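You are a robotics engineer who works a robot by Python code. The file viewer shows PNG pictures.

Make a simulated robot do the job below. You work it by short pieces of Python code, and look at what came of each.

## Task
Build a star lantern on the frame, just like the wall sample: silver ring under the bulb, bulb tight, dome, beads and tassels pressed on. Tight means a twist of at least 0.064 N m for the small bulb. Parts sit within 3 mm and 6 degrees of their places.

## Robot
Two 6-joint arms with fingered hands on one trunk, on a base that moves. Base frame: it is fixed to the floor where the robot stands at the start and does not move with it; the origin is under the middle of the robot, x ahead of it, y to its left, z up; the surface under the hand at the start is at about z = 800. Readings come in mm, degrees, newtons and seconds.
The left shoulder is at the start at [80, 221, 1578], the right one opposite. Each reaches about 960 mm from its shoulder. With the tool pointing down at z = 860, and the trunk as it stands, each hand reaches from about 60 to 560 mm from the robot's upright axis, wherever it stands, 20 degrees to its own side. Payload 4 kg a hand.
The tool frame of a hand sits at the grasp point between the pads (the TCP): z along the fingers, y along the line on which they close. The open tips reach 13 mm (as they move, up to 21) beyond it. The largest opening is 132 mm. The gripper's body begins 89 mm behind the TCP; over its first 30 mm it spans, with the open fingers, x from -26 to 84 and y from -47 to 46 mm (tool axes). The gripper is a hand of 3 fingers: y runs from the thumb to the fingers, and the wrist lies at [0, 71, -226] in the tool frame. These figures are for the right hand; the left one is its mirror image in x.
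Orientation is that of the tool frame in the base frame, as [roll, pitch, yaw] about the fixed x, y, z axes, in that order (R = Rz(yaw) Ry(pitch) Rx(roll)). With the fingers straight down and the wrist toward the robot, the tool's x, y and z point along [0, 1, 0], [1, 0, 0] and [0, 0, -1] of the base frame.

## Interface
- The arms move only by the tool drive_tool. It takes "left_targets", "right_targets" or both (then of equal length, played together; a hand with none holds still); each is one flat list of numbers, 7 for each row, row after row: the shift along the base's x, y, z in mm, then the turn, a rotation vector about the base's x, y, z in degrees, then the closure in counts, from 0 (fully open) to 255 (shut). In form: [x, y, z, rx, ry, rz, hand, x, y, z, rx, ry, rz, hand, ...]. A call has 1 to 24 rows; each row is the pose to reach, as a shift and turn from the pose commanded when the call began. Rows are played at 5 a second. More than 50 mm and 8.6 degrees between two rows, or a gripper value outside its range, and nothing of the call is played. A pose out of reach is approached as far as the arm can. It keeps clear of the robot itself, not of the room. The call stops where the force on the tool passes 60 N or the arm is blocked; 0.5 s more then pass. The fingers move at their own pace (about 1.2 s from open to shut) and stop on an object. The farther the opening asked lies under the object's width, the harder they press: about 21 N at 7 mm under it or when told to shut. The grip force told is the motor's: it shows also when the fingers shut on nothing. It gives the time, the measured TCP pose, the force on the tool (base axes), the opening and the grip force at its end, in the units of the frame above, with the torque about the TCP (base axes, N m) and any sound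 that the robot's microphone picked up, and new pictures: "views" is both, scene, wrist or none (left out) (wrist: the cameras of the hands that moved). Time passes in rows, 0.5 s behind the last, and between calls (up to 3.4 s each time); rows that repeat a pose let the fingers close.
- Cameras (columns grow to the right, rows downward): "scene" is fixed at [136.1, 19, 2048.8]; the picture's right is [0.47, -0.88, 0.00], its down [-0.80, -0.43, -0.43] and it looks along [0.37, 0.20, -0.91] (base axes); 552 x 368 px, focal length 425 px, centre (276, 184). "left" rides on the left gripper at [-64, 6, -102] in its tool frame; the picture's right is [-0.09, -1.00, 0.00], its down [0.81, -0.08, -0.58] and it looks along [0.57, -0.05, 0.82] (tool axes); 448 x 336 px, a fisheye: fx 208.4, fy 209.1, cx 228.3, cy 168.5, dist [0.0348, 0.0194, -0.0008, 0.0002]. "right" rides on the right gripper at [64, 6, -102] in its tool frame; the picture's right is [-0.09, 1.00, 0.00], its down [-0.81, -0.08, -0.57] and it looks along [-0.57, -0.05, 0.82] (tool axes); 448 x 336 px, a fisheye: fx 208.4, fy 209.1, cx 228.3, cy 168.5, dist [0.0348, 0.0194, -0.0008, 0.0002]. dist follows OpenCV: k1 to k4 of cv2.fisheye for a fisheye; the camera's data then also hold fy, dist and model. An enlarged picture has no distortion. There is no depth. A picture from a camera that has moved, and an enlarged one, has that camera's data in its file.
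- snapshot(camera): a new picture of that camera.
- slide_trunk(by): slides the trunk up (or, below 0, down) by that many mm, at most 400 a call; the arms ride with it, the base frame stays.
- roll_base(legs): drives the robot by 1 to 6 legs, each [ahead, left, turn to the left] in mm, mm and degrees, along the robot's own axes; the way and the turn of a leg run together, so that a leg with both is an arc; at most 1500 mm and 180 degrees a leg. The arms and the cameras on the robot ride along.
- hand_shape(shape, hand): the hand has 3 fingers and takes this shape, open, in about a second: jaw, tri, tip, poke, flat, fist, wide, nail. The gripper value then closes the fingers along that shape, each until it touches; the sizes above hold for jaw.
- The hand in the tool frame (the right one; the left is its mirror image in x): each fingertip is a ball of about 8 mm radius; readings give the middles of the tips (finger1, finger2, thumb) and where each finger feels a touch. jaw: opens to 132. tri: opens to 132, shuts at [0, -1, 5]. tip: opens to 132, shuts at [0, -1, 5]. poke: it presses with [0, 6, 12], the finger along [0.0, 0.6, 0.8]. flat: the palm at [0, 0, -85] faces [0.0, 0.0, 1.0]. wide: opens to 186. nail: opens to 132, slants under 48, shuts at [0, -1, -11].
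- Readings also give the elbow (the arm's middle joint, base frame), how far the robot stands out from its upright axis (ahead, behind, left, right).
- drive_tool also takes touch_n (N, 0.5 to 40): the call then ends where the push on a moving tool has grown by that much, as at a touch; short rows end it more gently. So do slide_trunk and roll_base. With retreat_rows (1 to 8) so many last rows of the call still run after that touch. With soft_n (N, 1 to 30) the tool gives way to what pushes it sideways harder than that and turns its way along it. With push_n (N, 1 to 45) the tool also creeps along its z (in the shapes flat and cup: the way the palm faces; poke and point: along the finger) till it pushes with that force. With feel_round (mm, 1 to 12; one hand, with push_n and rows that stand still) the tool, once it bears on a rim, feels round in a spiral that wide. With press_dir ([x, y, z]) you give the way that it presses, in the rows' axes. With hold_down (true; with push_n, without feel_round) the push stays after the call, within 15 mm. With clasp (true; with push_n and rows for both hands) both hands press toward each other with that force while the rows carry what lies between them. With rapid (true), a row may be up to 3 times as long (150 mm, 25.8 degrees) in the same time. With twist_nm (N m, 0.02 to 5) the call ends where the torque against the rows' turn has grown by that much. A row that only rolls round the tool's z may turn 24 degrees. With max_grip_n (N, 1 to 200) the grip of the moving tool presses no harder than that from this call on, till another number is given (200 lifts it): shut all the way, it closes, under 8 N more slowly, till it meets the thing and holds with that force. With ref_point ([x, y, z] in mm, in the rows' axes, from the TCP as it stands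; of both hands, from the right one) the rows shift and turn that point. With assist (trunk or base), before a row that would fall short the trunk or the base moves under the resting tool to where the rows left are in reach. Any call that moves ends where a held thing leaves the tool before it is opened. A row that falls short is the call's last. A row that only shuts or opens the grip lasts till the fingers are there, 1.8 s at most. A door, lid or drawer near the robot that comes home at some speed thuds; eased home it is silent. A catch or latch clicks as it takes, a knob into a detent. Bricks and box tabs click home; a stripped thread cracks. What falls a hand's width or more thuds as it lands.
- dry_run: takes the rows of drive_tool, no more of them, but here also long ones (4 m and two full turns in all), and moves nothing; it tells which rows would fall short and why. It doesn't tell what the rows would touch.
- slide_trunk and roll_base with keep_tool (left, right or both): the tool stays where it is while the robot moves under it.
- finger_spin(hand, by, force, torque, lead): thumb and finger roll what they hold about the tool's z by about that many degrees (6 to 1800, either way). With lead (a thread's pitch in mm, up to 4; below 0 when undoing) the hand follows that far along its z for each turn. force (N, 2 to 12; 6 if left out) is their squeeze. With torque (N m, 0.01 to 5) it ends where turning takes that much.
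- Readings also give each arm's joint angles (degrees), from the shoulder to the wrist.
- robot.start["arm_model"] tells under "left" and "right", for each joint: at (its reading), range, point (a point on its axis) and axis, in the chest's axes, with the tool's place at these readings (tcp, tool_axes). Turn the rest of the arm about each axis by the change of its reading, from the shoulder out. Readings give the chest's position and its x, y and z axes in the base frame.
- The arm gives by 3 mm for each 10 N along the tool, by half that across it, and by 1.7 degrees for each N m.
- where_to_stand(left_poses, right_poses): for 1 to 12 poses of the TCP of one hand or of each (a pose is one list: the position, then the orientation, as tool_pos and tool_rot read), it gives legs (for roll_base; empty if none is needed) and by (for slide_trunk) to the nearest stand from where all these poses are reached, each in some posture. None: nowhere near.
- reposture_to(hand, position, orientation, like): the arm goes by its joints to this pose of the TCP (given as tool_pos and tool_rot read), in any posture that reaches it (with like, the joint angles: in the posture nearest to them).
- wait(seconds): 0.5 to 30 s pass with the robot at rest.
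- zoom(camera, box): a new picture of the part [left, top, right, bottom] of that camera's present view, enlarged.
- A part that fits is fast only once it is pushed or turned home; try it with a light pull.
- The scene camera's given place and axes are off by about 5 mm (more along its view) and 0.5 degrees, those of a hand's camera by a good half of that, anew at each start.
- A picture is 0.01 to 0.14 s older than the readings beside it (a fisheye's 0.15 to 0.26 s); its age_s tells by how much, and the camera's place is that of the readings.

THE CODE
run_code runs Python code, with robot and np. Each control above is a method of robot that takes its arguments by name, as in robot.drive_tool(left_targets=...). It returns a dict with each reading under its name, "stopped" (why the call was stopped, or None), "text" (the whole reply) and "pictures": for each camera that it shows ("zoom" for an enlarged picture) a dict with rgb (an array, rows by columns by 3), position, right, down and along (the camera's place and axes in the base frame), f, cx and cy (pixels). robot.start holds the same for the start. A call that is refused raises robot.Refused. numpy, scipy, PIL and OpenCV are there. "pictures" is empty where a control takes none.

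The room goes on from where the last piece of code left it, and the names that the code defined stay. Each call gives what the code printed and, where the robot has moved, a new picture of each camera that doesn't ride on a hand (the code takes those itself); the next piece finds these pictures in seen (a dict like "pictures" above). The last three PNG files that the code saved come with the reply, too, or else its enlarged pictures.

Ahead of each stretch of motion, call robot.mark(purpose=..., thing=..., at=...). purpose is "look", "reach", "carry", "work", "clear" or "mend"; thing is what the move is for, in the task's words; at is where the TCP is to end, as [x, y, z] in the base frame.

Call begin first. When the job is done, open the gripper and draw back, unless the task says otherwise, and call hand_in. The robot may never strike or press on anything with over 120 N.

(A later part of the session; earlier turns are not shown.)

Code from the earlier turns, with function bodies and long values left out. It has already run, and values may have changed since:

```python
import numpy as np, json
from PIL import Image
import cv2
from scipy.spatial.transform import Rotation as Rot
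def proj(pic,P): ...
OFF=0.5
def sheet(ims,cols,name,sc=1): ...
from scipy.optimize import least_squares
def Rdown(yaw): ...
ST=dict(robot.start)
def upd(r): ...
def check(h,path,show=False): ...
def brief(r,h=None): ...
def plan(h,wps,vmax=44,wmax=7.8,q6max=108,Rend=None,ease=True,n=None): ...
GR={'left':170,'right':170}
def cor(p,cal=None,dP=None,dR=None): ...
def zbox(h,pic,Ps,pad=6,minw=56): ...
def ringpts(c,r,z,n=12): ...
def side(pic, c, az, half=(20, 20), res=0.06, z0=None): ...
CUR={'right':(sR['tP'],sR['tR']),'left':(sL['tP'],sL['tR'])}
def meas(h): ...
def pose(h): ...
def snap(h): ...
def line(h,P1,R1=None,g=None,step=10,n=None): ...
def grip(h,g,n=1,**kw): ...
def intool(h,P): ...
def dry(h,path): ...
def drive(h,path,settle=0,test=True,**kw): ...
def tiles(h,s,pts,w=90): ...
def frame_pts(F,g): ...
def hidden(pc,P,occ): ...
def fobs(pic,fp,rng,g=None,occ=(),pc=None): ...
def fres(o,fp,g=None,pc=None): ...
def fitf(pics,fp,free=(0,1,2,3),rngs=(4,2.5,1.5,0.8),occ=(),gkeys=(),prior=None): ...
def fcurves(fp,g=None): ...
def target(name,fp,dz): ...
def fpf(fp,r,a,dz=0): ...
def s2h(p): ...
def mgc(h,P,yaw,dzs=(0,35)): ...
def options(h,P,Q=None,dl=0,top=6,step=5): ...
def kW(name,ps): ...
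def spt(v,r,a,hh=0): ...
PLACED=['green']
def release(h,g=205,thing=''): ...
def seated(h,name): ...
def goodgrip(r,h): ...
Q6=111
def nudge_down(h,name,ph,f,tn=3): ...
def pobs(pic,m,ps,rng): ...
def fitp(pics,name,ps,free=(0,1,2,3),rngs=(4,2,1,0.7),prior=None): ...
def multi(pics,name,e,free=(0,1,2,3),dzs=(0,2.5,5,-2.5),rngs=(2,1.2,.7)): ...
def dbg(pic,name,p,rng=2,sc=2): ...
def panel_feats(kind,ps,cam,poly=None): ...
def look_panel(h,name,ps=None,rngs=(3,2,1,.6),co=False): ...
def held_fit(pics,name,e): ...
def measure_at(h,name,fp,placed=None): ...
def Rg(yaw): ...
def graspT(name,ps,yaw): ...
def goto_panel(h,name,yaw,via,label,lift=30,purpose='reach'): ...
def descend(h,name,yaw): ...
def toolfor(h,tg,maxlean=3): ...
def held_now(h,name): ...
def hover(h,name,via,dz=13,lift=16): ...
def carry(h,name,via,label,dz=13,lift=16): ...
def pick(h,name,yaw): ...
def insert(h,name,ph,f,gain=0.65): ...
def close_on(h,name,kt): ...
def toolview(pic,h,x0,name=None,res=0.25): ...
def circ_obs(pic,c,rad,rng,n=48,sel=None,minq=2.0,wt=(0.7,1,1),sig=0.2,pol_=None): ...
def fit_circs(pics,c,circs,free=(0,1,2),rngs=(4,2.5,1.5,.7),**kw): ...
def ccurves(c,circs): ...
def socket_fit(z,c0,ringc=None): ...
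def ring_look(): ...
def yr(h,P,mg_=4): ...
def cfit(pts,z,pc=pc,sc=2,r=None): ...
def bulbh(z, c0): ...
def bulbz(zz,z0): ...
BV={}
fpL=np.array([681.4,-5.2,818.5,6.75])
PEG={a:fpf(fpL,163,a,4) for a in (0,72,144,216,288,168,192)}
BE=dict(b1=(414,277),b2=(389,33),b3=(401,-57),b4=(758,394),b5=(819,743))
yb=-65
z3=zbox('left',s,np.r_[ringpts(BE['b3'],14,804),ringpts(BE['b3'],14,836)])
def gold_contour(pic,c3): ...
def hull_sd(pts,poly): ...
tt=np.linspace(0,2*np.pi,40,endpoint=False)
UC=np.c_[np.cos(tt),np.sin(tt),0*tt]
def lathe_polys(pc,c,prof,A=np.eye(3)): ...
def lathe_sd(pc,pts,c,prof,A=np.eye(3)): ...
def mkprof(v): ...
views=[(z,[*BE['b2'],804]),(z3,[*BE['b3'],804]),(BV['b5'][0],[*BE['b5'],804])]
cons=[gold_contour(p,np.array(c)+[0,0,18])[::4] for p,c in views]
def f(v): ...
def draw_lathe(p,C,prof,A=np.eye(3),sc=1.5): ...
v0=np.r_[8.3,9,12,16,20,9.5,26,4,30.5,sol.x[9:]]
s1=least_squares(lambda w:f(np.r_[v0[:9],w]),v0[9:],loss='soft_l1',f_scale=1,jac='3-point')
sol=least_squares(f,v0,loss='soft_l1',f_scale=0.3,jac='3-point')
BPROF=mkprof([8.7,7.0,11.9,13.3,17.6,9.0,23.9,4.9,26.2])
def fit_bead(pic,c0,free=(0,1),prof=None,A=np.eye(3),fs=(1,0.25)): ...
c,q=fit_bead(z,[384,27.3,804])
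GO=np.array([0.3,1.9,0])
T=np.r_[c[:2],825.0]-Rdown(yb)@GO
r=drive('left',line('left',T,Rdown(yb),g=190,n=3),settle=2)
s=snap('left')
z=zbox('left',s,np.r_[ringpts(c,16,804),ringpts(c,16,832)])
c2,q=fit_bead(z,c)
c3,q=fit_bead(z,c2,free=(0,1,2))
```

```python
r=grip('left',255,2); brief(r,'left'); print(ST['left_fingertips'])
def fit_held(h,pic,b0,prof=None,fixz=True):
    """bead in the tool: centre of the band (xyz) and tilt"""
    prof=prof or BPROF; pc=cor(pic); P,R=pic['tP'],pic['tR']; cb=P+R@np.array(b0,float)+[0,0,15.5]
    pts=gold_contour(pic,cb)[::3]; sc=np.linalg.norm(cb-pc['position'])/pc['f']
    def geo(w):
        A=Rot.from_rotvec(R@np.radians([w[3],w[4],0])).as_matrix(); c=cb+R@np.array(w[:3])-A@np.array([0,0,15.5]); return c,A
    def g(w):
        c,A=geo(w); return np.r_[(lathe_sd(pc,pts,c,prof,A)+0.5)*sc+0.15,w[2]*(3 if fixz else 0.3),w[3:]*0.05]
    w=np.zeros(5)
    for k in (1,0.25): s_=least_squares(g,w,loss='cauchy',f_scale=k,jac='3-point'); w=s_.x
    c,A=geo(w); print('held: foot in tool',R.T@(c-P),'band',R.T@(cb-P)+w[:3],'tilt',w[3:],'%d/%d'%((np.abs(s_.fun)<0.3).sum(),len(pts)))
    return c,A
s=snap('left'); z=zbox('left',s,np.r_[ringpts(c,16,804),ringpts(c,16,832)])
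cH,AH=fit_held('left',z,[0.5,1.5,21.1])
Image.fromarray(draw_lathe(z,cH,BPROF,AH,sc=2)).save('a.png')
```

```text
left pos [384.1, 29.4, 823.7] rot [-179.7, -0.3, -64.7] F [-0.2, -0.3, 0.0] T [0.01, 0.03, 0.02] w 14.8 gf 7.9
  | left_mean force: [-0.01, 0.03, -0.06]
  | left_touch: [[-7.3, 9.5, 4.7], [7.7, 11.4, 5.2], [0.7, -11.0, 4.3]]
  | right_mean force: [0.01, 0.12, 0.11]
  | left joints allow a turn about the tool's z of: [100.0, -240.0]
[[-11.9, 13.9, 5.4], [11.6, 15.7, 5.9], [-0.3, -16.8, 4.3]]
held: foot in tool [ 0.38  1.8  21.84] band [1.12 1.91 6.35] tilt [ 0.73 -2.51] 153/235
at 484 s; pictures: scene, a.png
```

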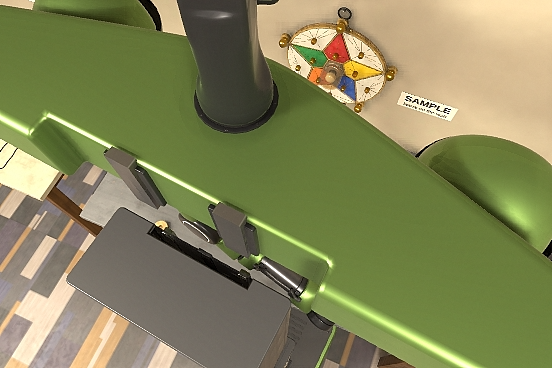

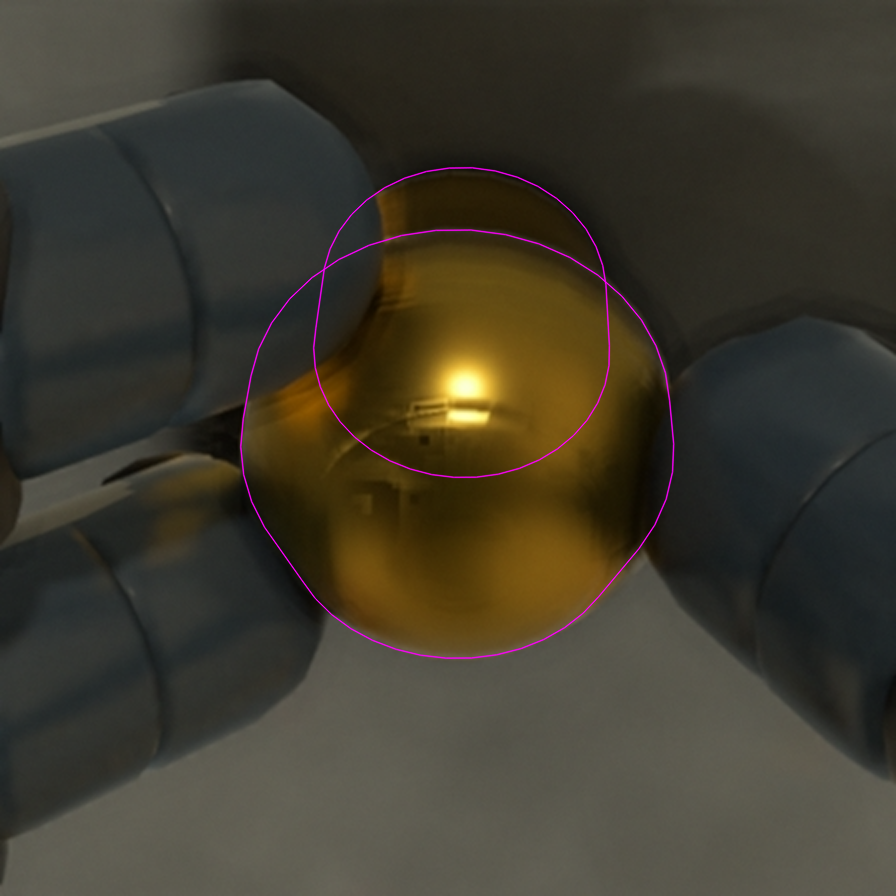

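```python
P,R=pose('left'); yp=-48; foot=np.array([0.5,1.8,0])
T=np.r_[PEG[144][:2],866]-Rdown(yp)@foot
wps=[(P[0]+3,P[1]+1,845,yb+1,255),(460,52,872,-56,255),(T[0],T[1],T[2],yp,255)]
path=plan('left',wps,vmax=36,q6max=Q6); print(check('left',path))
robot.mark(purpose='carry',thing='bead',at=[T[0],T[1],834])
r=drive('left',path,settle=3); brief(r,'left')
s=snap('left'); P,R=pose('left'); z=zbox('left',s,np.r_[ringpts(PEG[144],15,810),ringpts(P,13,P[2]+3)],pad=3)
cH,AH=fit_held('left',z,[0.5,1.8,21.3])
Image.fromarray(draw_lathe(z,cH,BPROF,AH,sc=2)).save('b.png'); Image.fromarray(s['rgb'].astype(np.uint8)).resize((896,672)).save('a.png')
```

```text
n=7 margin=12.7 maxdq=6.1 maxtilt=0
left pos [540.7, 78.0, 864.5] rot [-180.0, 0.1, -48.4] F [0.1, 0.1, -0.5] T [-0.01, 0.01, -0.02] w 15.6 gf 10.1
  | left_mean force: [0.47, 0.35, -0.24]
  | left_touch: [[-6.9, 9.6, 5.2], [7.9, 11.4, 4.4], [0.1, -10.1, 4.0]]
  | right_mean force: [-0.24, 0.19, -0.01]
  | left joints allow a turn about the tool's z of: [90.0, -250.0]
held: foot in tool [-39.14   0.2  -27.29] band [-25.01  -0.48 -33.62] tilt [ -3.2  -65.68] 67/576
at 486 s; pictures: scene, b.png, a.png
```

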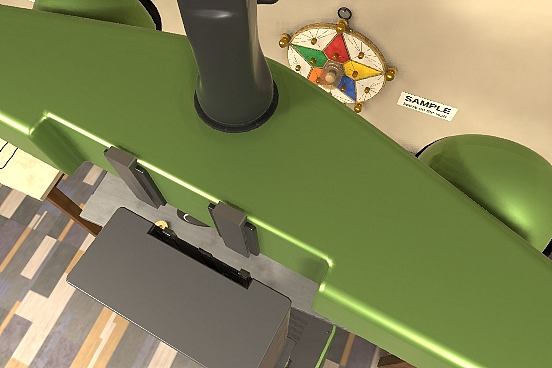

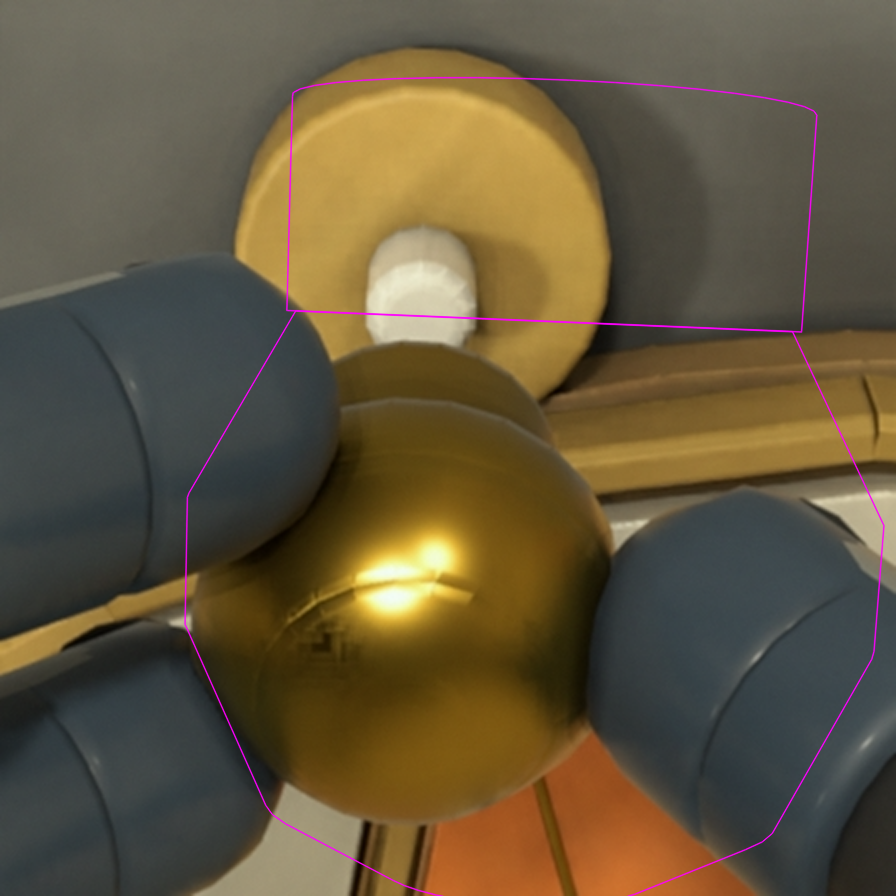

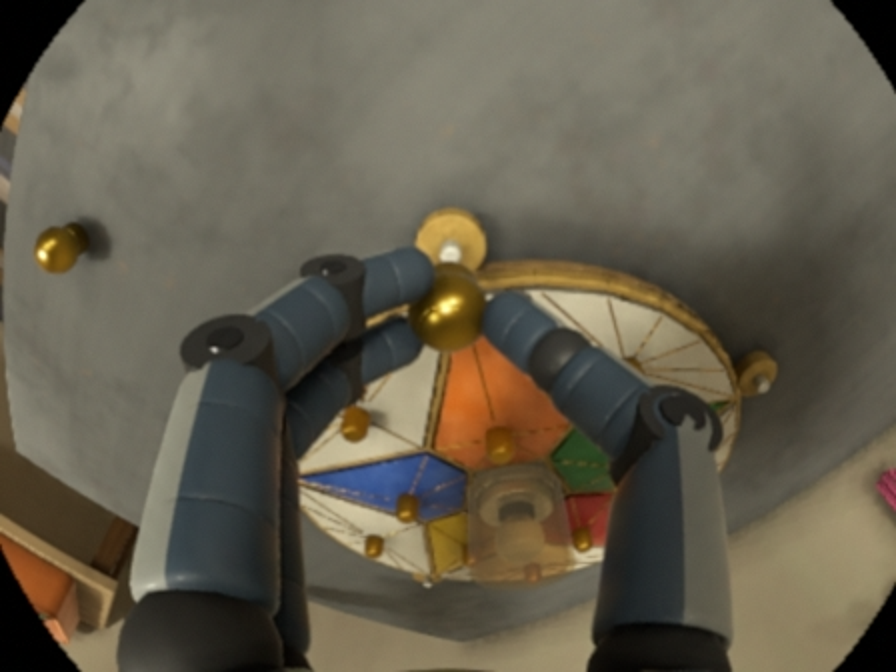

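```python
pc=cor(z)
footp=[(335,362),(375,346),(415,342),(455,346),(495,365),(530,398),(550,435)]
lugp=[(238,262),(250,195),(290,132),(350,97),(420,86),(490,98),(560,145),(600,210),(611,270),(595,335),(555,393)]
pegb=[(370,262),(382,240),(402,229),(422,226),(445,230),(463,243),(473,262)]
pegt=[(366,305),(378,277),(400,263),(422,260),(445,264),(467,280),(476,308),(468,335),(372,330)]
for dz in (20,21.3,22.6): v,e=cfit(footp,P[2]-dz,pc=pc); print('foot',dz,v,e,intool('left',[v[0],v[1],P[2]-dz]),cfit(footp,P[2]-dz,pc=pc,r=8.7)[0])
for zz in (811,812.5,814): print('lug',zz,cfit(lugp,zz,pc=pc),'pegfoot',cfit(pegb,zz,pc=pc)[0])
for zz in (819,820.5,822): print('pegtop',zz,cfit(pegt,zz,pc=pc))
V=[s]+tiles('left',s,[fpf(fpL,r_,a_) for r_,a_ in [(0,0),(60,108),(60,180),(60,252),(150,72),(150,144),(150,216),(150,180),(140,108),(100,144)]])
fp,q=fitf(V,fpL,occ=[(n,target(n,fpL,1)) for n in PLACED]); print(fp,q,fpf(fp,163,144))
```

```text
foot 20 [538.74  74.78   8.62] 0.06997071301033486 [ 0.03  2.17 20.  ] [538.78  74.69   7.  ]
foot 21.3 [539.23  74.29   8.71] 0.07073610746564718 [ 0.72  2.13 21.3 ] [539.23  74.3    7.  ]
foot 22.6 [539.72  73.79   8.8 ] 0.07150150196943628 [ 1.42  2.08 22.6 ] [539.67  73.9    7.  ]
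lug 811 (array([540.38,  73.52,  14.1 ]), np.float64(0.2523772494752681)) pegfoot [540.59  73.17   4.05]
lug 812.5 (array([539.92,  73.97,  13.96]), np.float64(0.2499206519958932)) pegfoot [540.14  73.63   4.01]
lug 814 (array([539.47,  74.42,  13.82]), np.float64(0.24746405452321163)) pegfoot [539.68  74.08   3.97]
pegtop 819 (array([540.01,  73.8 ,   3.93]), np.float64(0.09671433941203489))
pegtop 820.5 (array([539.53,  74.27,   3.89]), np.float64(0.09572139007649039))
pegtop 822 (array([539.06,  74.75,   3.85]), np.float64(0.09472844080378806))
[682.11  -6.11 817.84   6.58] 87/97 [540.13  73.96 817.84]
at 486 s; pictures: 1328_zoom.png, 1329_zoom.png, 1330_zoom.png
```

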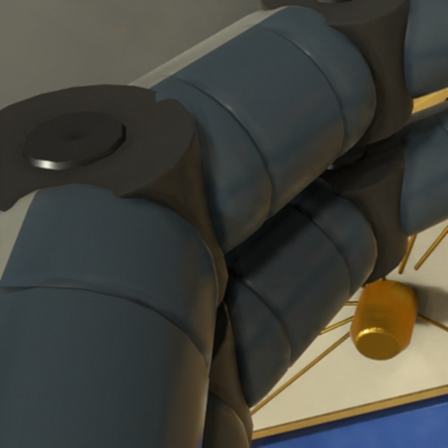

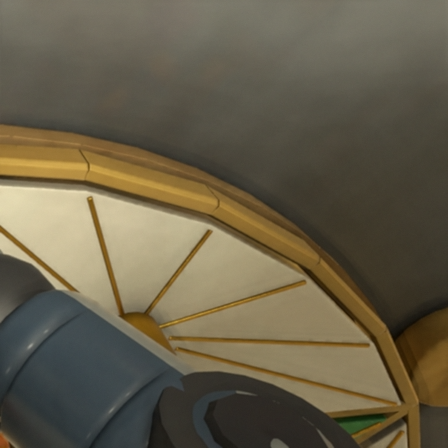

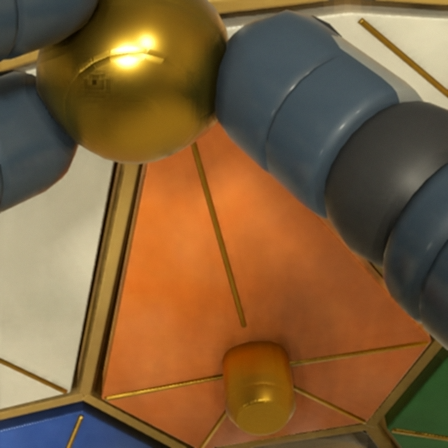

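```python
P,R=pose('left'); d=np.array([0.75,-0.45])
robot.mark(purpose='carry',thing='bead',at=[P[0]+d[0],P[1]+d[1],833.5])
path=[(np.r_[P[:2]+d,zz],R,255) for zz in [P[2]-5,P[2]-10,P[2]-15,P[2]-19]+list(np.arange(P[2]-22,829,-2.5))]
r=drive('left',path,touch_n=3.5); brief(r,'left')
r=upd(robot.wait(seconds=0.5)); brief(r,'left')
s=snap('left'); P,R=pose('left'); z=zbox('left',s,np.r_[ringpts(PEG[144],15,806),ringpts(P,13,P[2]+3)],pad=3); print(P)
Image.fromarray(z['rgb'].astype(np.uint8)).resize((896,896),Image.BICUBIC).save('a.png')
```

```text
left pos [540.7, 76.0, 835.3] rot [-180.0, 0.1, -48.4] F [-1.2, 0.2, 1.2] T [0.02, 0.03, 0.03] w 16.6 gf 10.4
STOPPED: stopped in row 10 (left hand): the force on the tool changed by as much as was asked; the commanded pose now lies on the row's line, as far along as the tool got
  | left_touch: [[-6.4, 9.6, 5.5], [7.9, 11.2, 4.5], [-0.3, -11.1, 3.9]]
  | left joints allow a turn about the tool's z of: [90.0, -250.0]
  | stopped in row 10 (left hand): the force on the tool changed by as much as was asked; the commanded pose now lies on the row's line, as far along as the tool got
left pos [540.7, 76.1, 835.4] rot [-180.0, 0.1, -48.4] F [0.7, 0.5, 0.2] T [0.0, 0.0, 0.01] w 16.5 gf 9.7
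  | left_mean force: [-0.59, 0.49, 0.49]
  | left_touch: [[-7.1, 10.2, 4.6], [8.7, 10.1, 4.4], [0.4, -10.8, 4.5]]
  | right_mean force: [0.02, -0.07, 0.08]
[541.13  75.51 836.51]
at 489 s; pictures: scene, a.png
```

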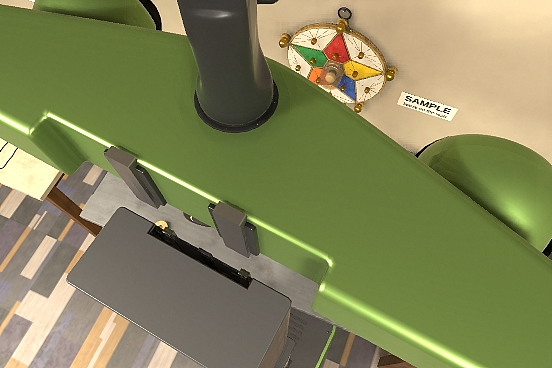

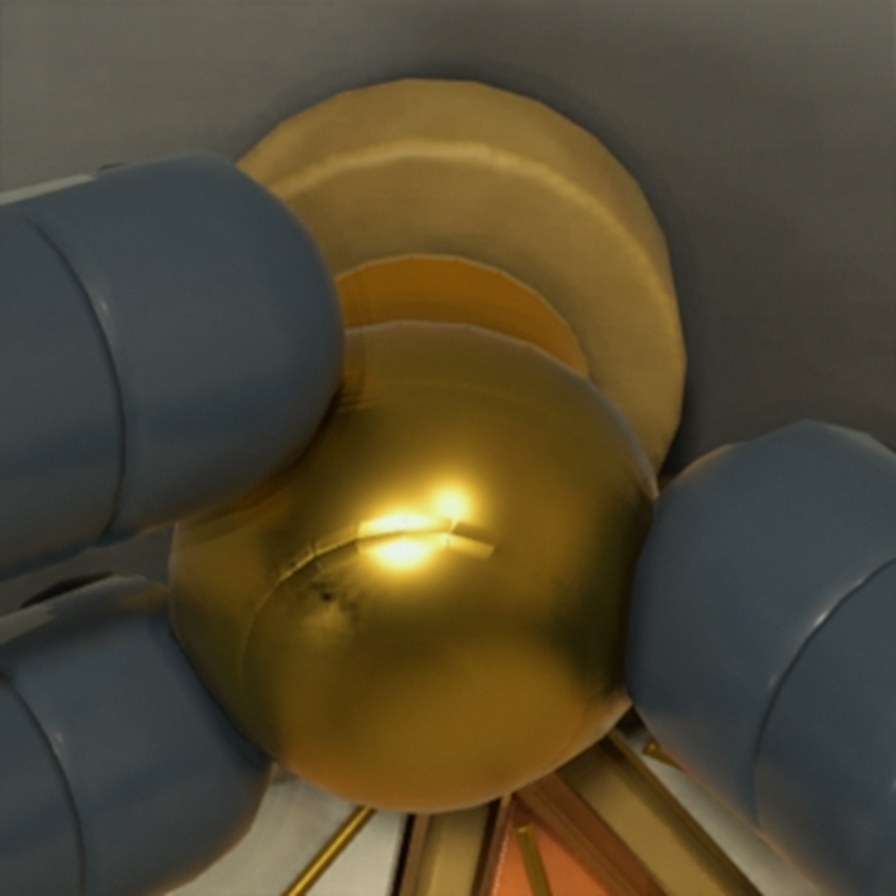

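```python
robot.mark(purpose='work',thing='bead',at=[P[0],P[1],833.5])
r=upd(robot.drive_tool(left_targets=[0,0,0,0,0,0,255]*4,push_n=9)); brief(r,'left')
s=snap('left'); P,R=pose('left'); z2=zbox('left',s,np.r_[ringpts(PEG[144],15,806),ringpts(P,13,P[2]+3)],pad=3); print(P)
Image.fromarray(z2['rgb'].astype(np.uint8)).resize((896,896),Image.BICUBIC).save('a.png')
```

```text
left pos [540.4, 75.8, 835.8] rot [-179.9, 0.0, -48.4] F [-1.4, 2.0, 9.7] T [0.01, 0.02, -0.02] w 17.0 gf 9.7
  | left_mean force: [-0.28, 1.95, 5.78]
  | left_touch: [[-7.4, 10.4, 4.9], [7.9, 10.8, 5.1], [-0.3, -11.9, 3.3]]
  | right_mean force: [-0.03, -0.07, 0.09]
  | left joints allow a turn about the tool's z of: [90.0, -250.0]
[541.22  76.25 834.28]
at 490 s; pictures: scene, a.png
```

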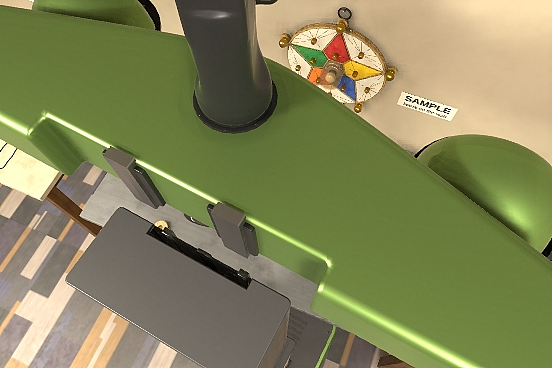

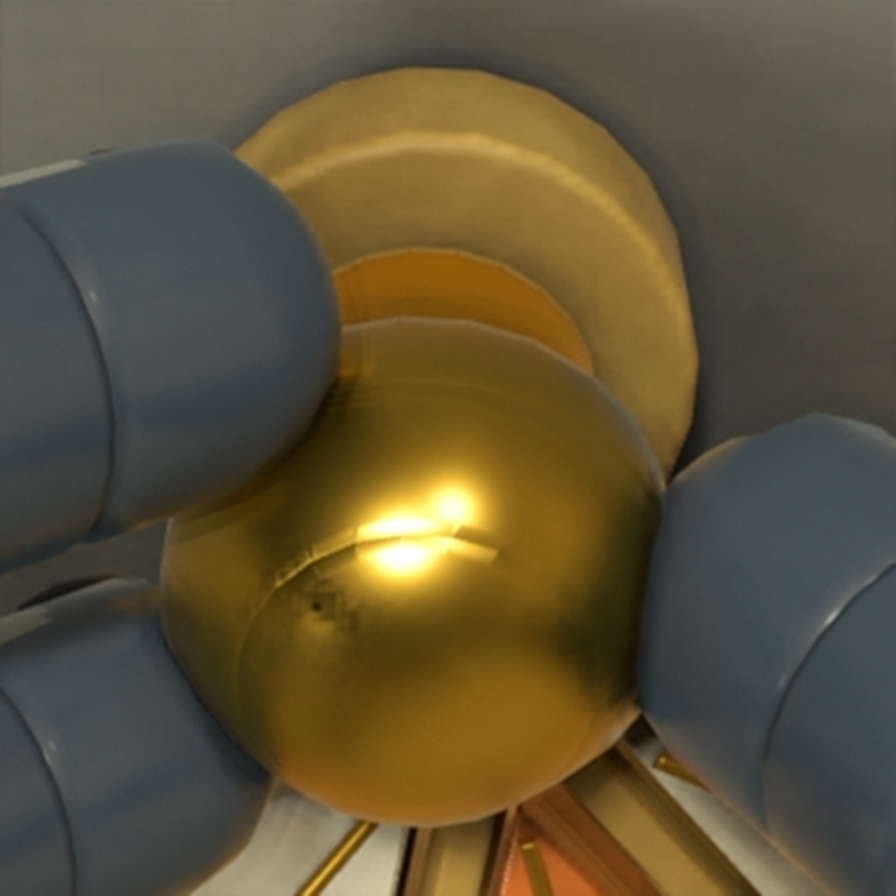

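```python
r=upd(robot.drive_tool(left_targets=[0,0,0,0,0,0,255]*6,push_n=17,max_grip_n=18)); brief(r,'left')
s=snap('left'); P,R=pose('left'); z2=zbox('left',s,np.r_[ringpts(PEG[144],15,806),ringpts(P,13,P[2]+3)],pad=3); print(P)
Image.fromarray(z2['rgb'].astype(np.uint8)).resize((896,896),Image.BICUBIC).save('a.png')
```

```text
left pos [541.7, 77.4, 831.7] rot [-179.9, 0.0, -48.4] F [-0.9, 3.5, 16.2] T [-0.02, -0.01, 0.03] w 17.5 gf 17.7
  | left_mean force: [0.08, 3.88, 13.96]
  | left_touch: [[-6.7, 10.4, 4.1], [7.4, 11.3, 4.5], [-0.6, -9.6, 2.6]]
  | right_mean force: [0.15, -0.08, 0.13]
  | left joints allow a turn about the tool's z of: [90.0, -250.0]
  | heard: snap
[540.55  75.25 832.69]
at 492 s; pictures: scene, a.png
```

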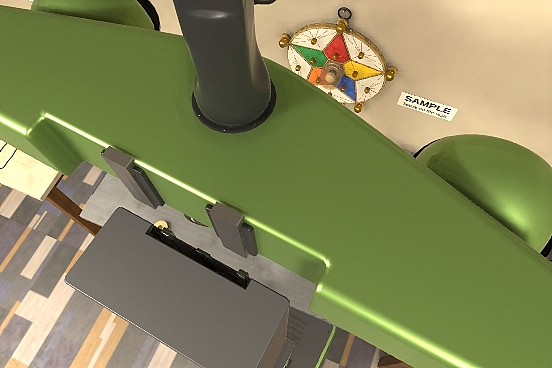

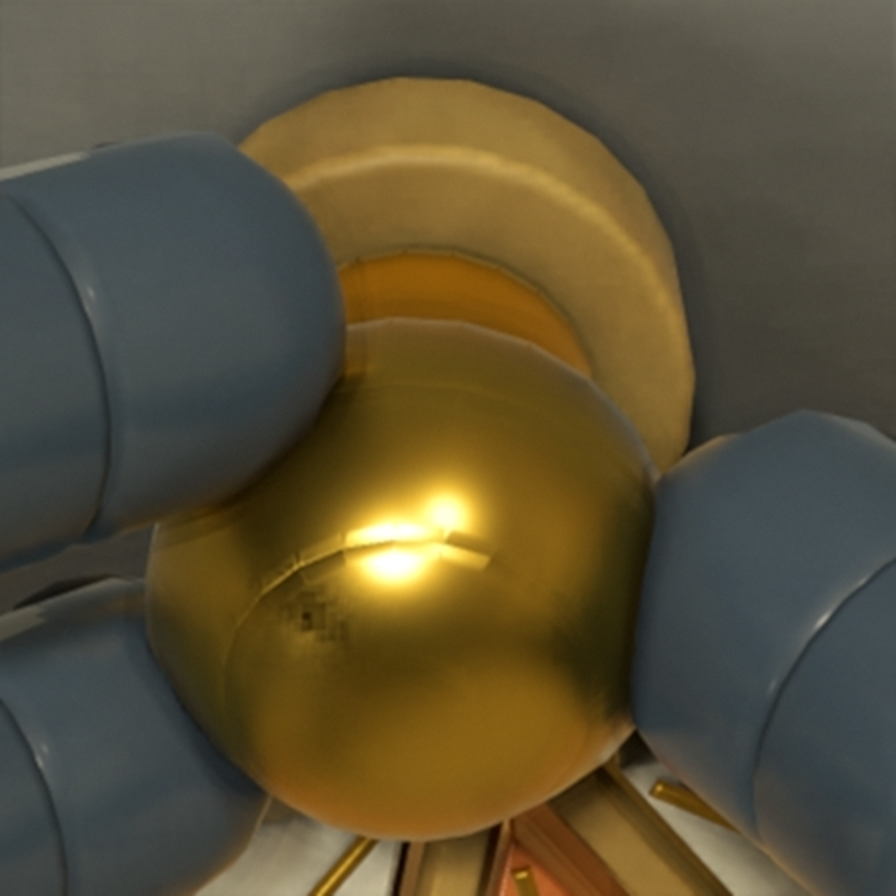

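```python
r=upd(robot.drive_tool(left_targets=[0,0,4.5,0,0,0,255]+[0,0,8.5,0,0,0,255]*3)); brief(r,'left')
s=snap('left'); P,R=pose('left'); z2=zbox('left',s,np.r_[ringpts(PEG[144],15,806),ringpts(P,13,P[2]+3)],pad=3); print(P)
Image.fromarray(z2['rgb'].astype(np.uint8)).resize((896,896),Image.BICUBIC).save('a.png')
```

```text
left pos [542.2, 76.5, 832.9] rot [-180.0, 0.1, -48.3] F [1.1, 0.9, -1.5] T [-0.01, -0.01, 0.03] w 17.0 gf 17.7
  | left_mean force: [0.48, 1.84, -0.18]
  | left_touch: [[-7.2, 9.9, 4.6], [8.6, 10.7, 5.2], [-0.4, -10.0, 2.9]]
  | right_mean force: [0.03, -0.18, -0.1]
  | left joints allow a turn about the tool's z of: [90.0, -250.0]
[540.2   75.98 835.1 ]
at 493 s; pictures: scene, a.png
```

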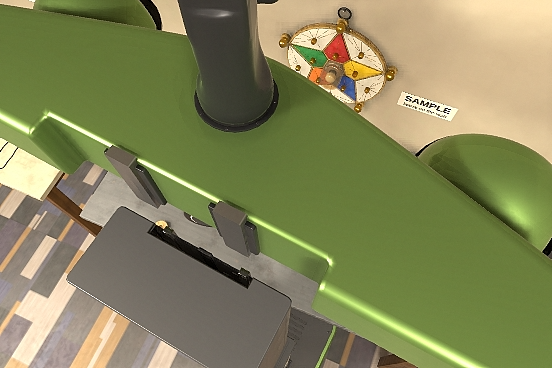

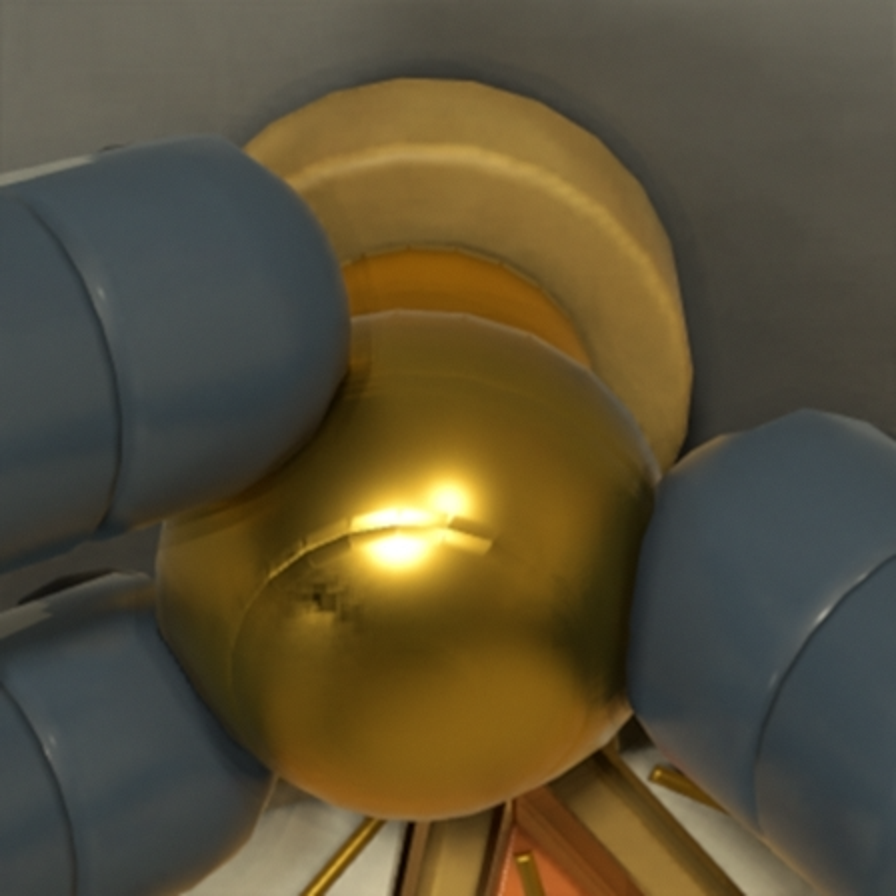

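```python
r=upd(robot.drive_tool(left_targets=[0,0,1.2,0,0,0,255]*3)); brief(r,'left')
pull=r['left_mean force'][2]
if pull<-1.5:
    P,R=meas('left'); robot.mark(purpose='clear',thing='bead',at=[P[0],P[1],865])
    r=upd(robot.drive_tool(left_targets=[0,0,-1.0,0,0,0,205])); GR['left']=205; CUR['left']=meas('left'); brief(r,'left')
    P,R=pose('left'); yb=-85
    wps=[(P[0],P[1],852,-48,200),(P[0]-18,P[1]-10,868,-51,190),(450,-10,872,-72,175),(BE['b3'][0]+1.5,BE['b3'][1],856,yb,170)]
    path=plan('left',wps,vmax=42,q6max=Q6); print(check('left',path))
    robot.mark(purpose='reach',thing='bead',at=[*BE['b3'],825])
    r=drive('left',path,settle=2,max_grip_n=17); brief(r,'left')
    s=snap('left'); z=zbox('left',s,np.r_[ringpts(BE['b3'],16,804),ringpts(BE['b3'],16,832)])
    c,q=fit_bead(z,[*BE['b3'],804]); print(c,q, fit_bead(z,c,free=(0,1,2)))
    Image.fromarray(s['rgb'].astype(np.uint8)).resize((896,672)).save('a.png'); Image.fromarray(draw_lathe(z,c,BPROF,sc=1.5)).save('b.png')
```

```text
left pos [539.6, 76.7, 835.3] rot [-180.0, 0.0, -48.3] F [0.0, -0.4, -3.4] T [-0.01, -0.01, 0.02] w 16.5 gf 17.7
  | left_mean force: [-0.18, 0.58, -3.43]
  | left_touch: [[-6.8, 10.2, 5.6], [8.5, 11.3, 5.1], [0.3, -9.3, 4.5]]
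  | right_mean force: [-0.02, -0.04, 0.18]
  | left joints allow a turn about the tool's z of: [90.0, -250.0]
left pos [539.9, 76.2, 835.7] rot [-180.0, 0.0, -48.4] F [-0.4, 0.2, 0.6] T [0.02, 0.03, -0.01] w 22.3 gf 0.0
  | left joints allow a turn about the tool's z of: [90.0, -250.0]
n=7 margin=14.0 maxdq=6.5 maxtilt=0
left pos [397.6, -59.0, 854.2] rot [179.9, 0.4, -85.0] F [-0.2, -0.6, -0.2] T [-0.07, 0.03, -0.01] w 42.0 gf 0.0
  | left_mean force: [-0.28, -0.54, -0.29]
  | right_mean force: [-0.02, -0.19, -0.44]
  | left joints allow a turn about the tool's z of: [80.0, -70.0]
[395.08 -58.61 804.  ] 155/278 (array([395.2 , -59.39, 802.57]), '174/278')
at 497 s; pictures: scene, a.png, b.png
```

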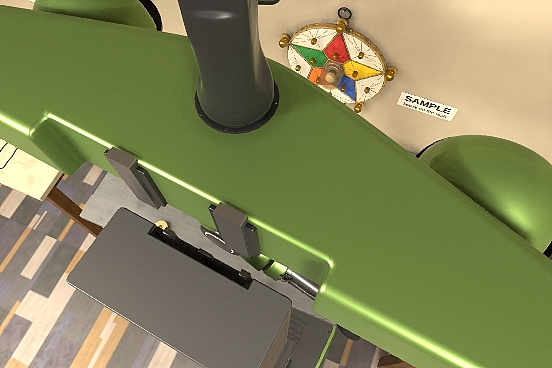

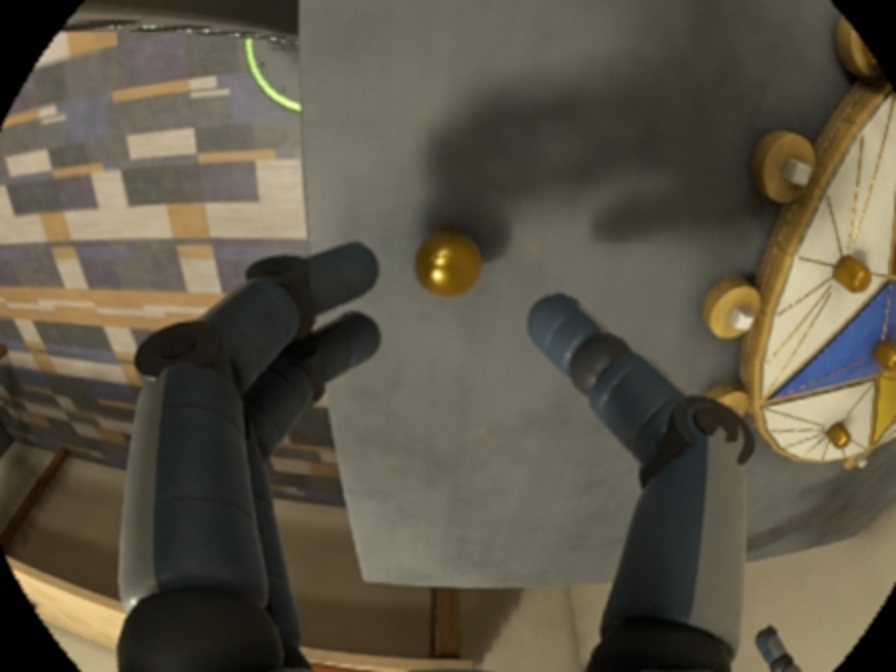

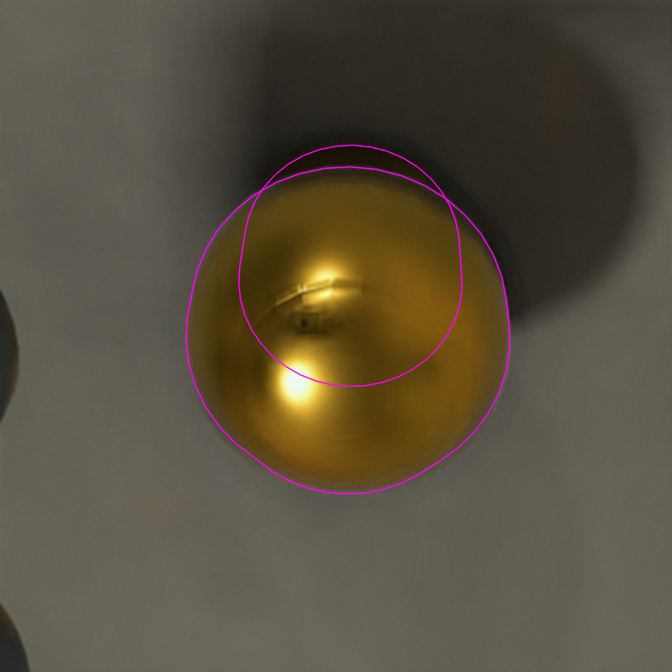

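```python
def bead_pick(h,c,yaw,zt,GO=np.array([0.3,1.8,0])):
    T=np.r_[c[:2],zt+20.6]-Rdown(yaw)@GO
    robot.mark(purpose='reach',thing='bead',at=T.tolist())
    r=drive(h,line(h,T,Rdown(yaw),g=190,n=3),settle=2); brief(r,h)
    s=snap(h); z=zbox(h,s,np.r_[ringpts(c,16,zt),ringpts(c,16,zt+28)])
    c2,q=fit_bead(z,np.r_[c[:2],zt]); e=intool(h,c2); print(c2,q,e); c3,q=fit_bead(z,c2,free=(0,1,2)); e3=intool(h,c3); print(c3,q,e3)
    e=(e+e3)/2
    if np.abs(e[:2]-GO[:2]).max()>1.5 or not 19<e[2]<22:
        Image.fromarray(draw_lathe(z,c2,BPROF,sc=1.5)).save('a.png'); print('OFF CENTRE, not closed',e); return False,e
    r=grip(h,255,2); brief(r,h); print(ST[h+'_fingertips'])
    s=snap(h); z2=zbox(h,s,np.r_[ringpts(c,16,zt),ringpts(c,16,zt+28)])
    cH,AH=fit_held(h,z2,e)
    sheet([draw_lathe(z,c2,BPROF,sc=1.5),draw_lathe(z2,cH,BPROF,AH,sc=1.5)],2,'a.png'); return True,e
ok,e=bead_pick('left',[395.15,-59.1],yb,803.2)
```

```text
left pos [397.0, -60.1, 822.5] rot [180.0, -0.1, -85.0] F [-0.2, -0.5, -0.1] T [-0.03, -0.02, -0.01] w 33.3 gf 0.0
  | left_mean force: [0.04, 0.08, -0.22]
  | right_mean force: [-0.15, -0.11, 0.09]
  | left joints allow a turn about the tool's z of: [80.0, -40.0]
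[394.67 -59.59 803.2 ] 177/225 [-1.53  1.32 20.27]
[394.74 -59.95 802.62] 174/225 [-1.16  1.28 20.85]
OFF CENTRE, not closed [-1.34  1.3  20.56]
at 498 s; pictures: scene, a.png
```

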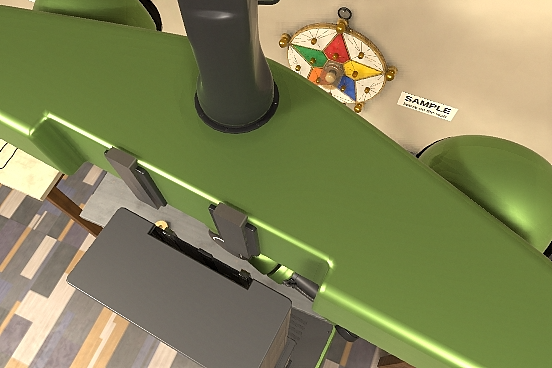

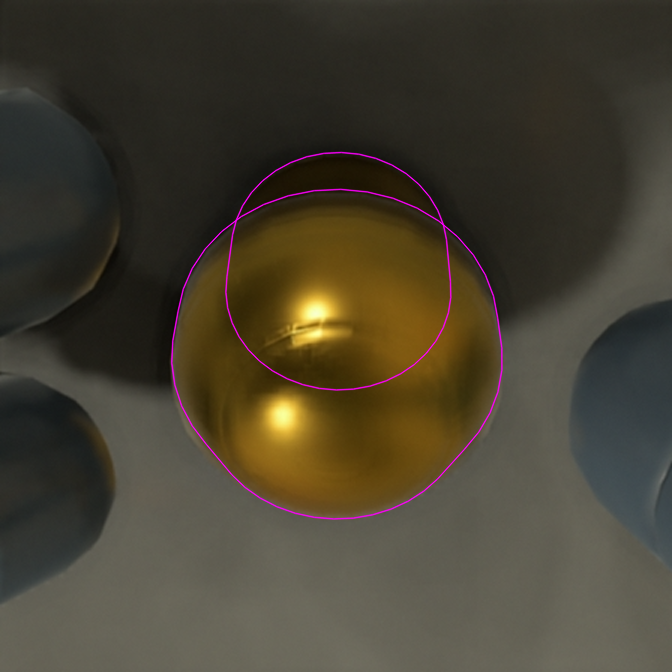

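```python
def bead_close(h,e,GO=np.array([0.3,1.8,0])):
    P,R=pose(h); T=P+R@np.r_[(e[:2]-GO[:2])*0.9,0]
    r=drive(h,[(T,R,198),(T,R,205),(T,R,255),(T,R,255)]); brief(r,h); print(ST[h+'_fingertips'])
    s=snap(h); P,R=pose(h); z2=zbox(h,s,np.r_[ringpts(P,17,P[2]-21),ringpts(P,17,P[2]+7)])
    cH,AH=fit_held(h,z2,[GO[0],GO[1],e[2]])
    Image.fromarray(draw_lathe(z2,cH,BPROF,AH,sc=1.5)).save('a.png')
bead_close('left',e)
```

```text
left pos [396.1, -60.0, 823.0] rot [180.0, -0.1, -84.9] F [0.3, -0.2, -0.3] T [0.0, 0.01, 0.0] w 15.9 gf 11.1
  | left_mean force: [0.05, -0.11, -0.15]
  | left_touch: [[-7.9, 11.2, 4.9], [7.6, 11.8, 4.7], [0.4, -8.7, 3.5]]
  | right_mean force: [0.25, 0.06, -0.03]
  | left joints allow a turn about the tool's z of: [80.0, -40.0]
[[-11.5, 15.8, 4.6], [11.6, 16.4, 5.1], [0.3, -16.0, 2.9]]
held: foot in tool [ 0.05  2.06 21.87] band [1.27 3.14 6.45] tilt [ 3.91 -4.3 ] 143/220
at 500 s; pictures: scene, a.png
```

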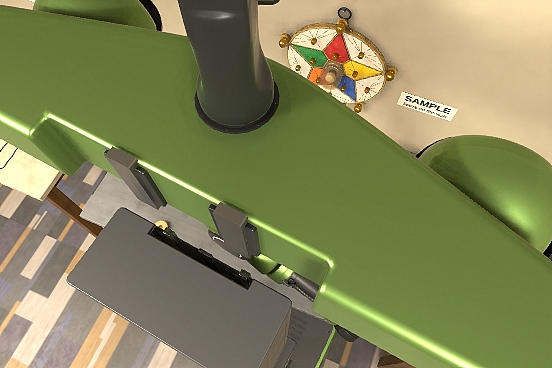

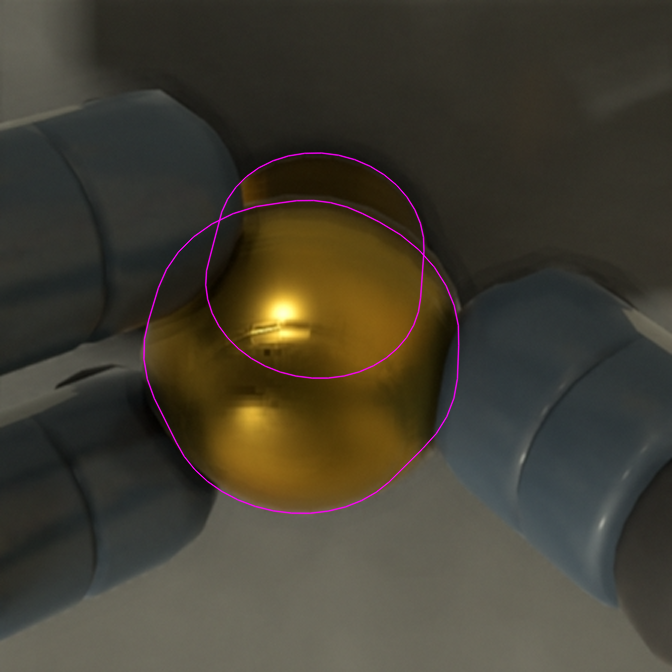

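```python
def peg_fit(z,c0,zl):
    circs=[(14.0,0,'near'),(4.05,0,'near')]
    c,q=fit_circs([z],[c0[0],c0[1],zl],[(4.05,0,'near')],free=(0,1),rngs=(2.5,1.5,.7),pol_=None,minq=5)
    return c,q
def white_blob(z):
    im=z['rgb'].astype(np.float32); sat=(im.max(2)-im.min(2))/(im.max(2)+5); v=im.mean(2)
    return sat,v
P,R=pose('left'); yp=-118; foot=np.array([0.4,2.0,0])
T=np.r_[PEG[216][:2],866]-Rdown(yp)@foot
wps=[(P[0]+3,P[1]-1,845,yb-2,255),(480,-90,872,-103,255),(T[0],T[1],T[2],yp,255)]
path=plan('left',wps,vmax=36,q6max=Q6); print(check('left',path),dry('left',path+[(T-[0,0,40],Rdown(yp),255)]))
robot.mark(purpose='carry',thing='bead',at=[T[0],T[1],833])
r=drive('left',path,settle=3); brief(r,'left')
s=snap('left'); P,R=pose('left'); z=zbox('left',s,np.r_[ringpts(PEG[216],15,810),ringpts(P,13,P[2]+3)],pad=3)
Image.fromarray(z['rgb'].astype(np.uint8)).resize((896,896),Image.BICUBIC).save('b.png'); Image.fromarray(s['rgb'].astype(np.uint8)).resize((896,672)).save('a.png')
```

```text
n=7 margin=14.4 maxdq=9.6 maxtilt=0 (True, 'every row is in reach')
left pos [565.1, -115.3, 865.7] rot [-179.7, 0.1, -117.9] F [0.8, 0.1, 0.3] T [0.0, -0.03, -0.01] w 16.2 gf 17.0
  | left_mean force: [0.42, 0.21, -0.36]
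  | left_touch: [[-8.1, 10.8, 5.1], [8.3, 11.0, 5.2], [0.5, -9.2, 4.3]]
  | right_mean force: [-0.14, 0.05, -0.2]
  | left joints allow a turn about the tool's z of: [30.0, -40.0]
at 502 s; pictures: scene, b.png, a.png
```

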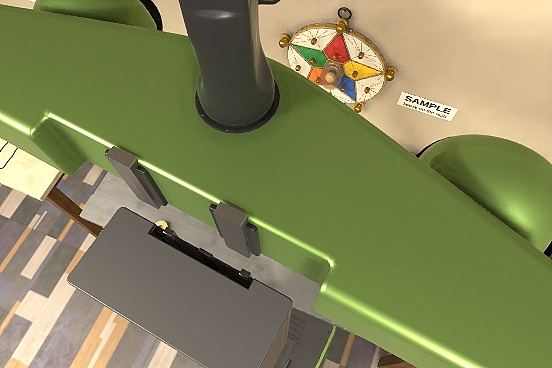

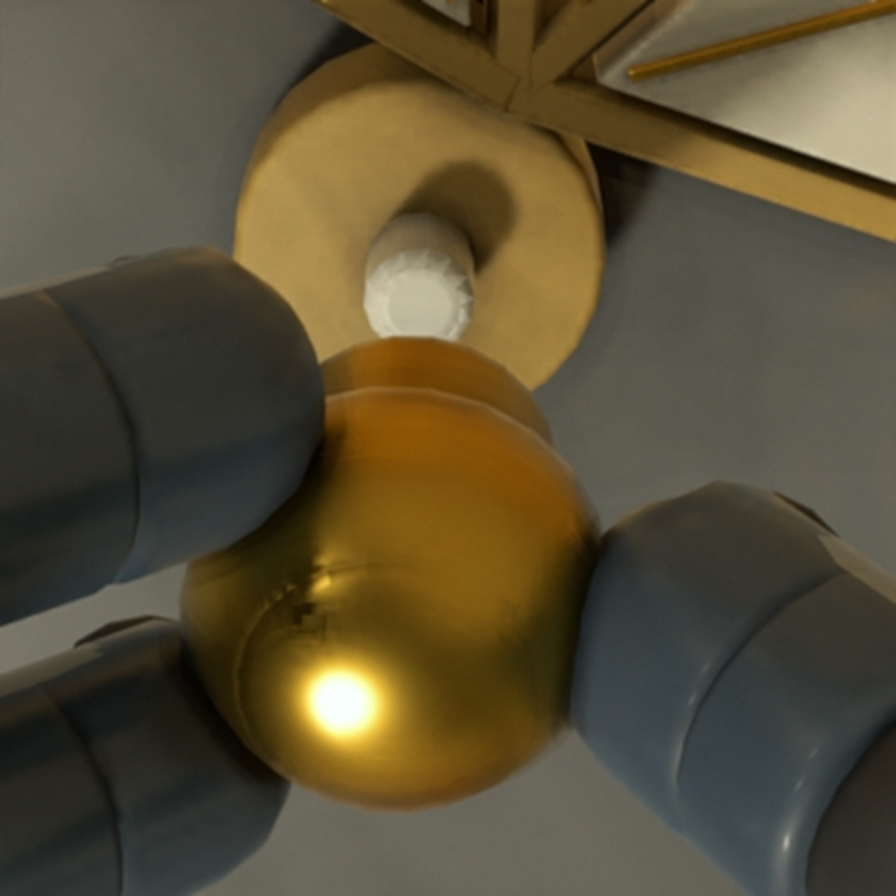

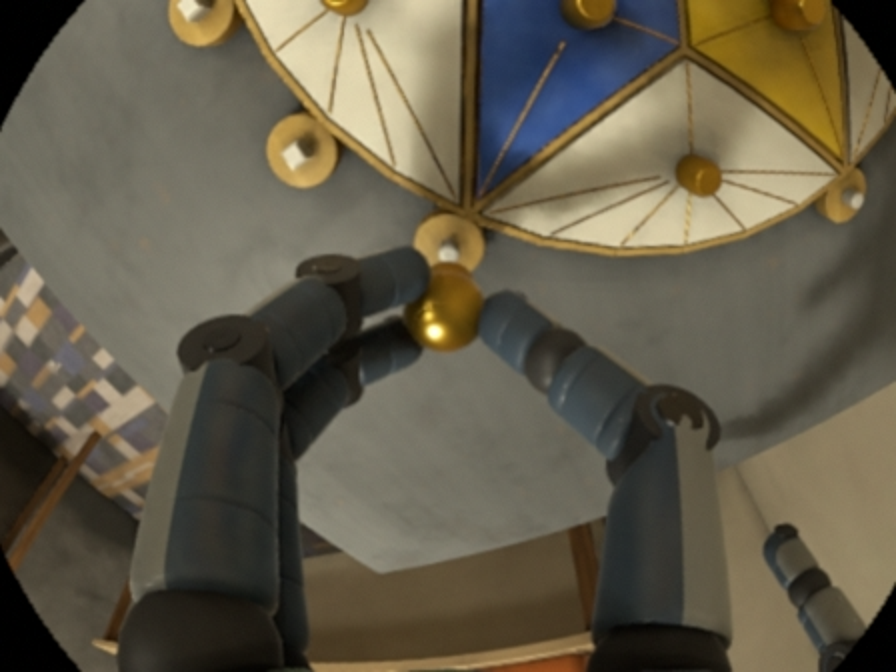

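```python
pc=cor(z)
footp=[(322,362),(358,345),(395,337),(435,338),(475,350),(508,373),(538,405),(552,440)]
lugp=[(234,262),(241,195),(270,135),(320,97),(380,81),(570,155),(600,210),(605,265),(588,330),(545,385)]
pegb=[(368,250),(380,228),(400,215),(420,212),(443,216),(462,231),(473,255)]
pegt=[(363,296),(373,268),(395,252),(418,248),(445,254),(466,272),(474,300),(465,330),(374,330)]
for dz in (20,21.3,22.6): v,e=cfit(footp,P[2]-dz,pc=pc); print('foot',dz,v,e,intool('left',[v[0],v[1],P[2]-dz]),cfit(footp,P[2]-dz,pc=pc,r=8.7)[0])
for zz in (809.5,811,812.5): print('lug',zz,cfit(lugp,zz,pc=pc),'pegfoot',cfit(pegb,zz,pc=pc)[0])
for zz in (817.5,819,820.5): print('pegtop',zz,cfit(pegt,zz,pc=pc))
V=[s]+tiles('left',s,[fpf(fpL,r_,a_) for r_,a_ in [(60,252),(60,216),(150,288),(150,216),(150,180),(140,252),(100,216),(110,290)]])
fp,q=fitf(V,fpL,occ=[(n,target(n,fpL,1)) for n in PLACED]); print(fp,q,fpf(fp,163,216),P)
SQ={a:zbox('left',s,[fpf(fp,163,a,-2)],minw=56) for a in (168,192)}; fpSQ=fp.copy()
sheet([cv2.resize(q_['rgb'].astype(np.uint8),(672,672),interpolation=cv2.INTER_CUBIC) for q_ in SQ.values()],2,'a.png')
```

```text
foot 20 [ 561.64 -115.54    9.03] 0.08967359044532053 [ 0.44  2.75 19.98] [ 561.91 -115.26    7.  ]
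foot 21.3 [ 561.36 -116.18    9.13] 0.0906520210143924 [ 1.13  2.72 21.28] [ 561.71 -115.81    7.  ]
foot 22.6 [ 561.07 -116.81    9.22] 0.09163045154146587 [ 1.83  2.68 22.58] [ 561.5  -116.35    7.  ]
lug 809.5 (array([ 561.38, -116.89,   14.31]), np.float64(0.34263444758169115)) pegfoot [ 561.49 -117.06    4.09]
lug 811 (array([ 561.64, -116.32,   14.17]), np.float64(0.3393271529045041)) pegfoot [ 561.74 -116.49    4.05]
lug 812.5 (array([ 561.89, -115.75,   14.03]), np.float64(0.33601985811440827)) pegfoot [ 561.99 -115.91    4.01]
pegtop 817.5 (array([ 561.59, -116.65,    4.09]), np.float64(0.057016144840711824))
pegtop 819 (array([ 561.86, -116.05,    4.05]), np.float64(0.05643592371946493))
pegtop 820.5 (array([ 562.12, -115.44,    4.01]), np.float64(0.055855702573386345))
[681.54  -5.04 819.17   6.9 ] 93/112 [ 562.14 -116.01  819.17] [ 564.13 -116.43  865.75]
at 502 s; pictures: a.png
```

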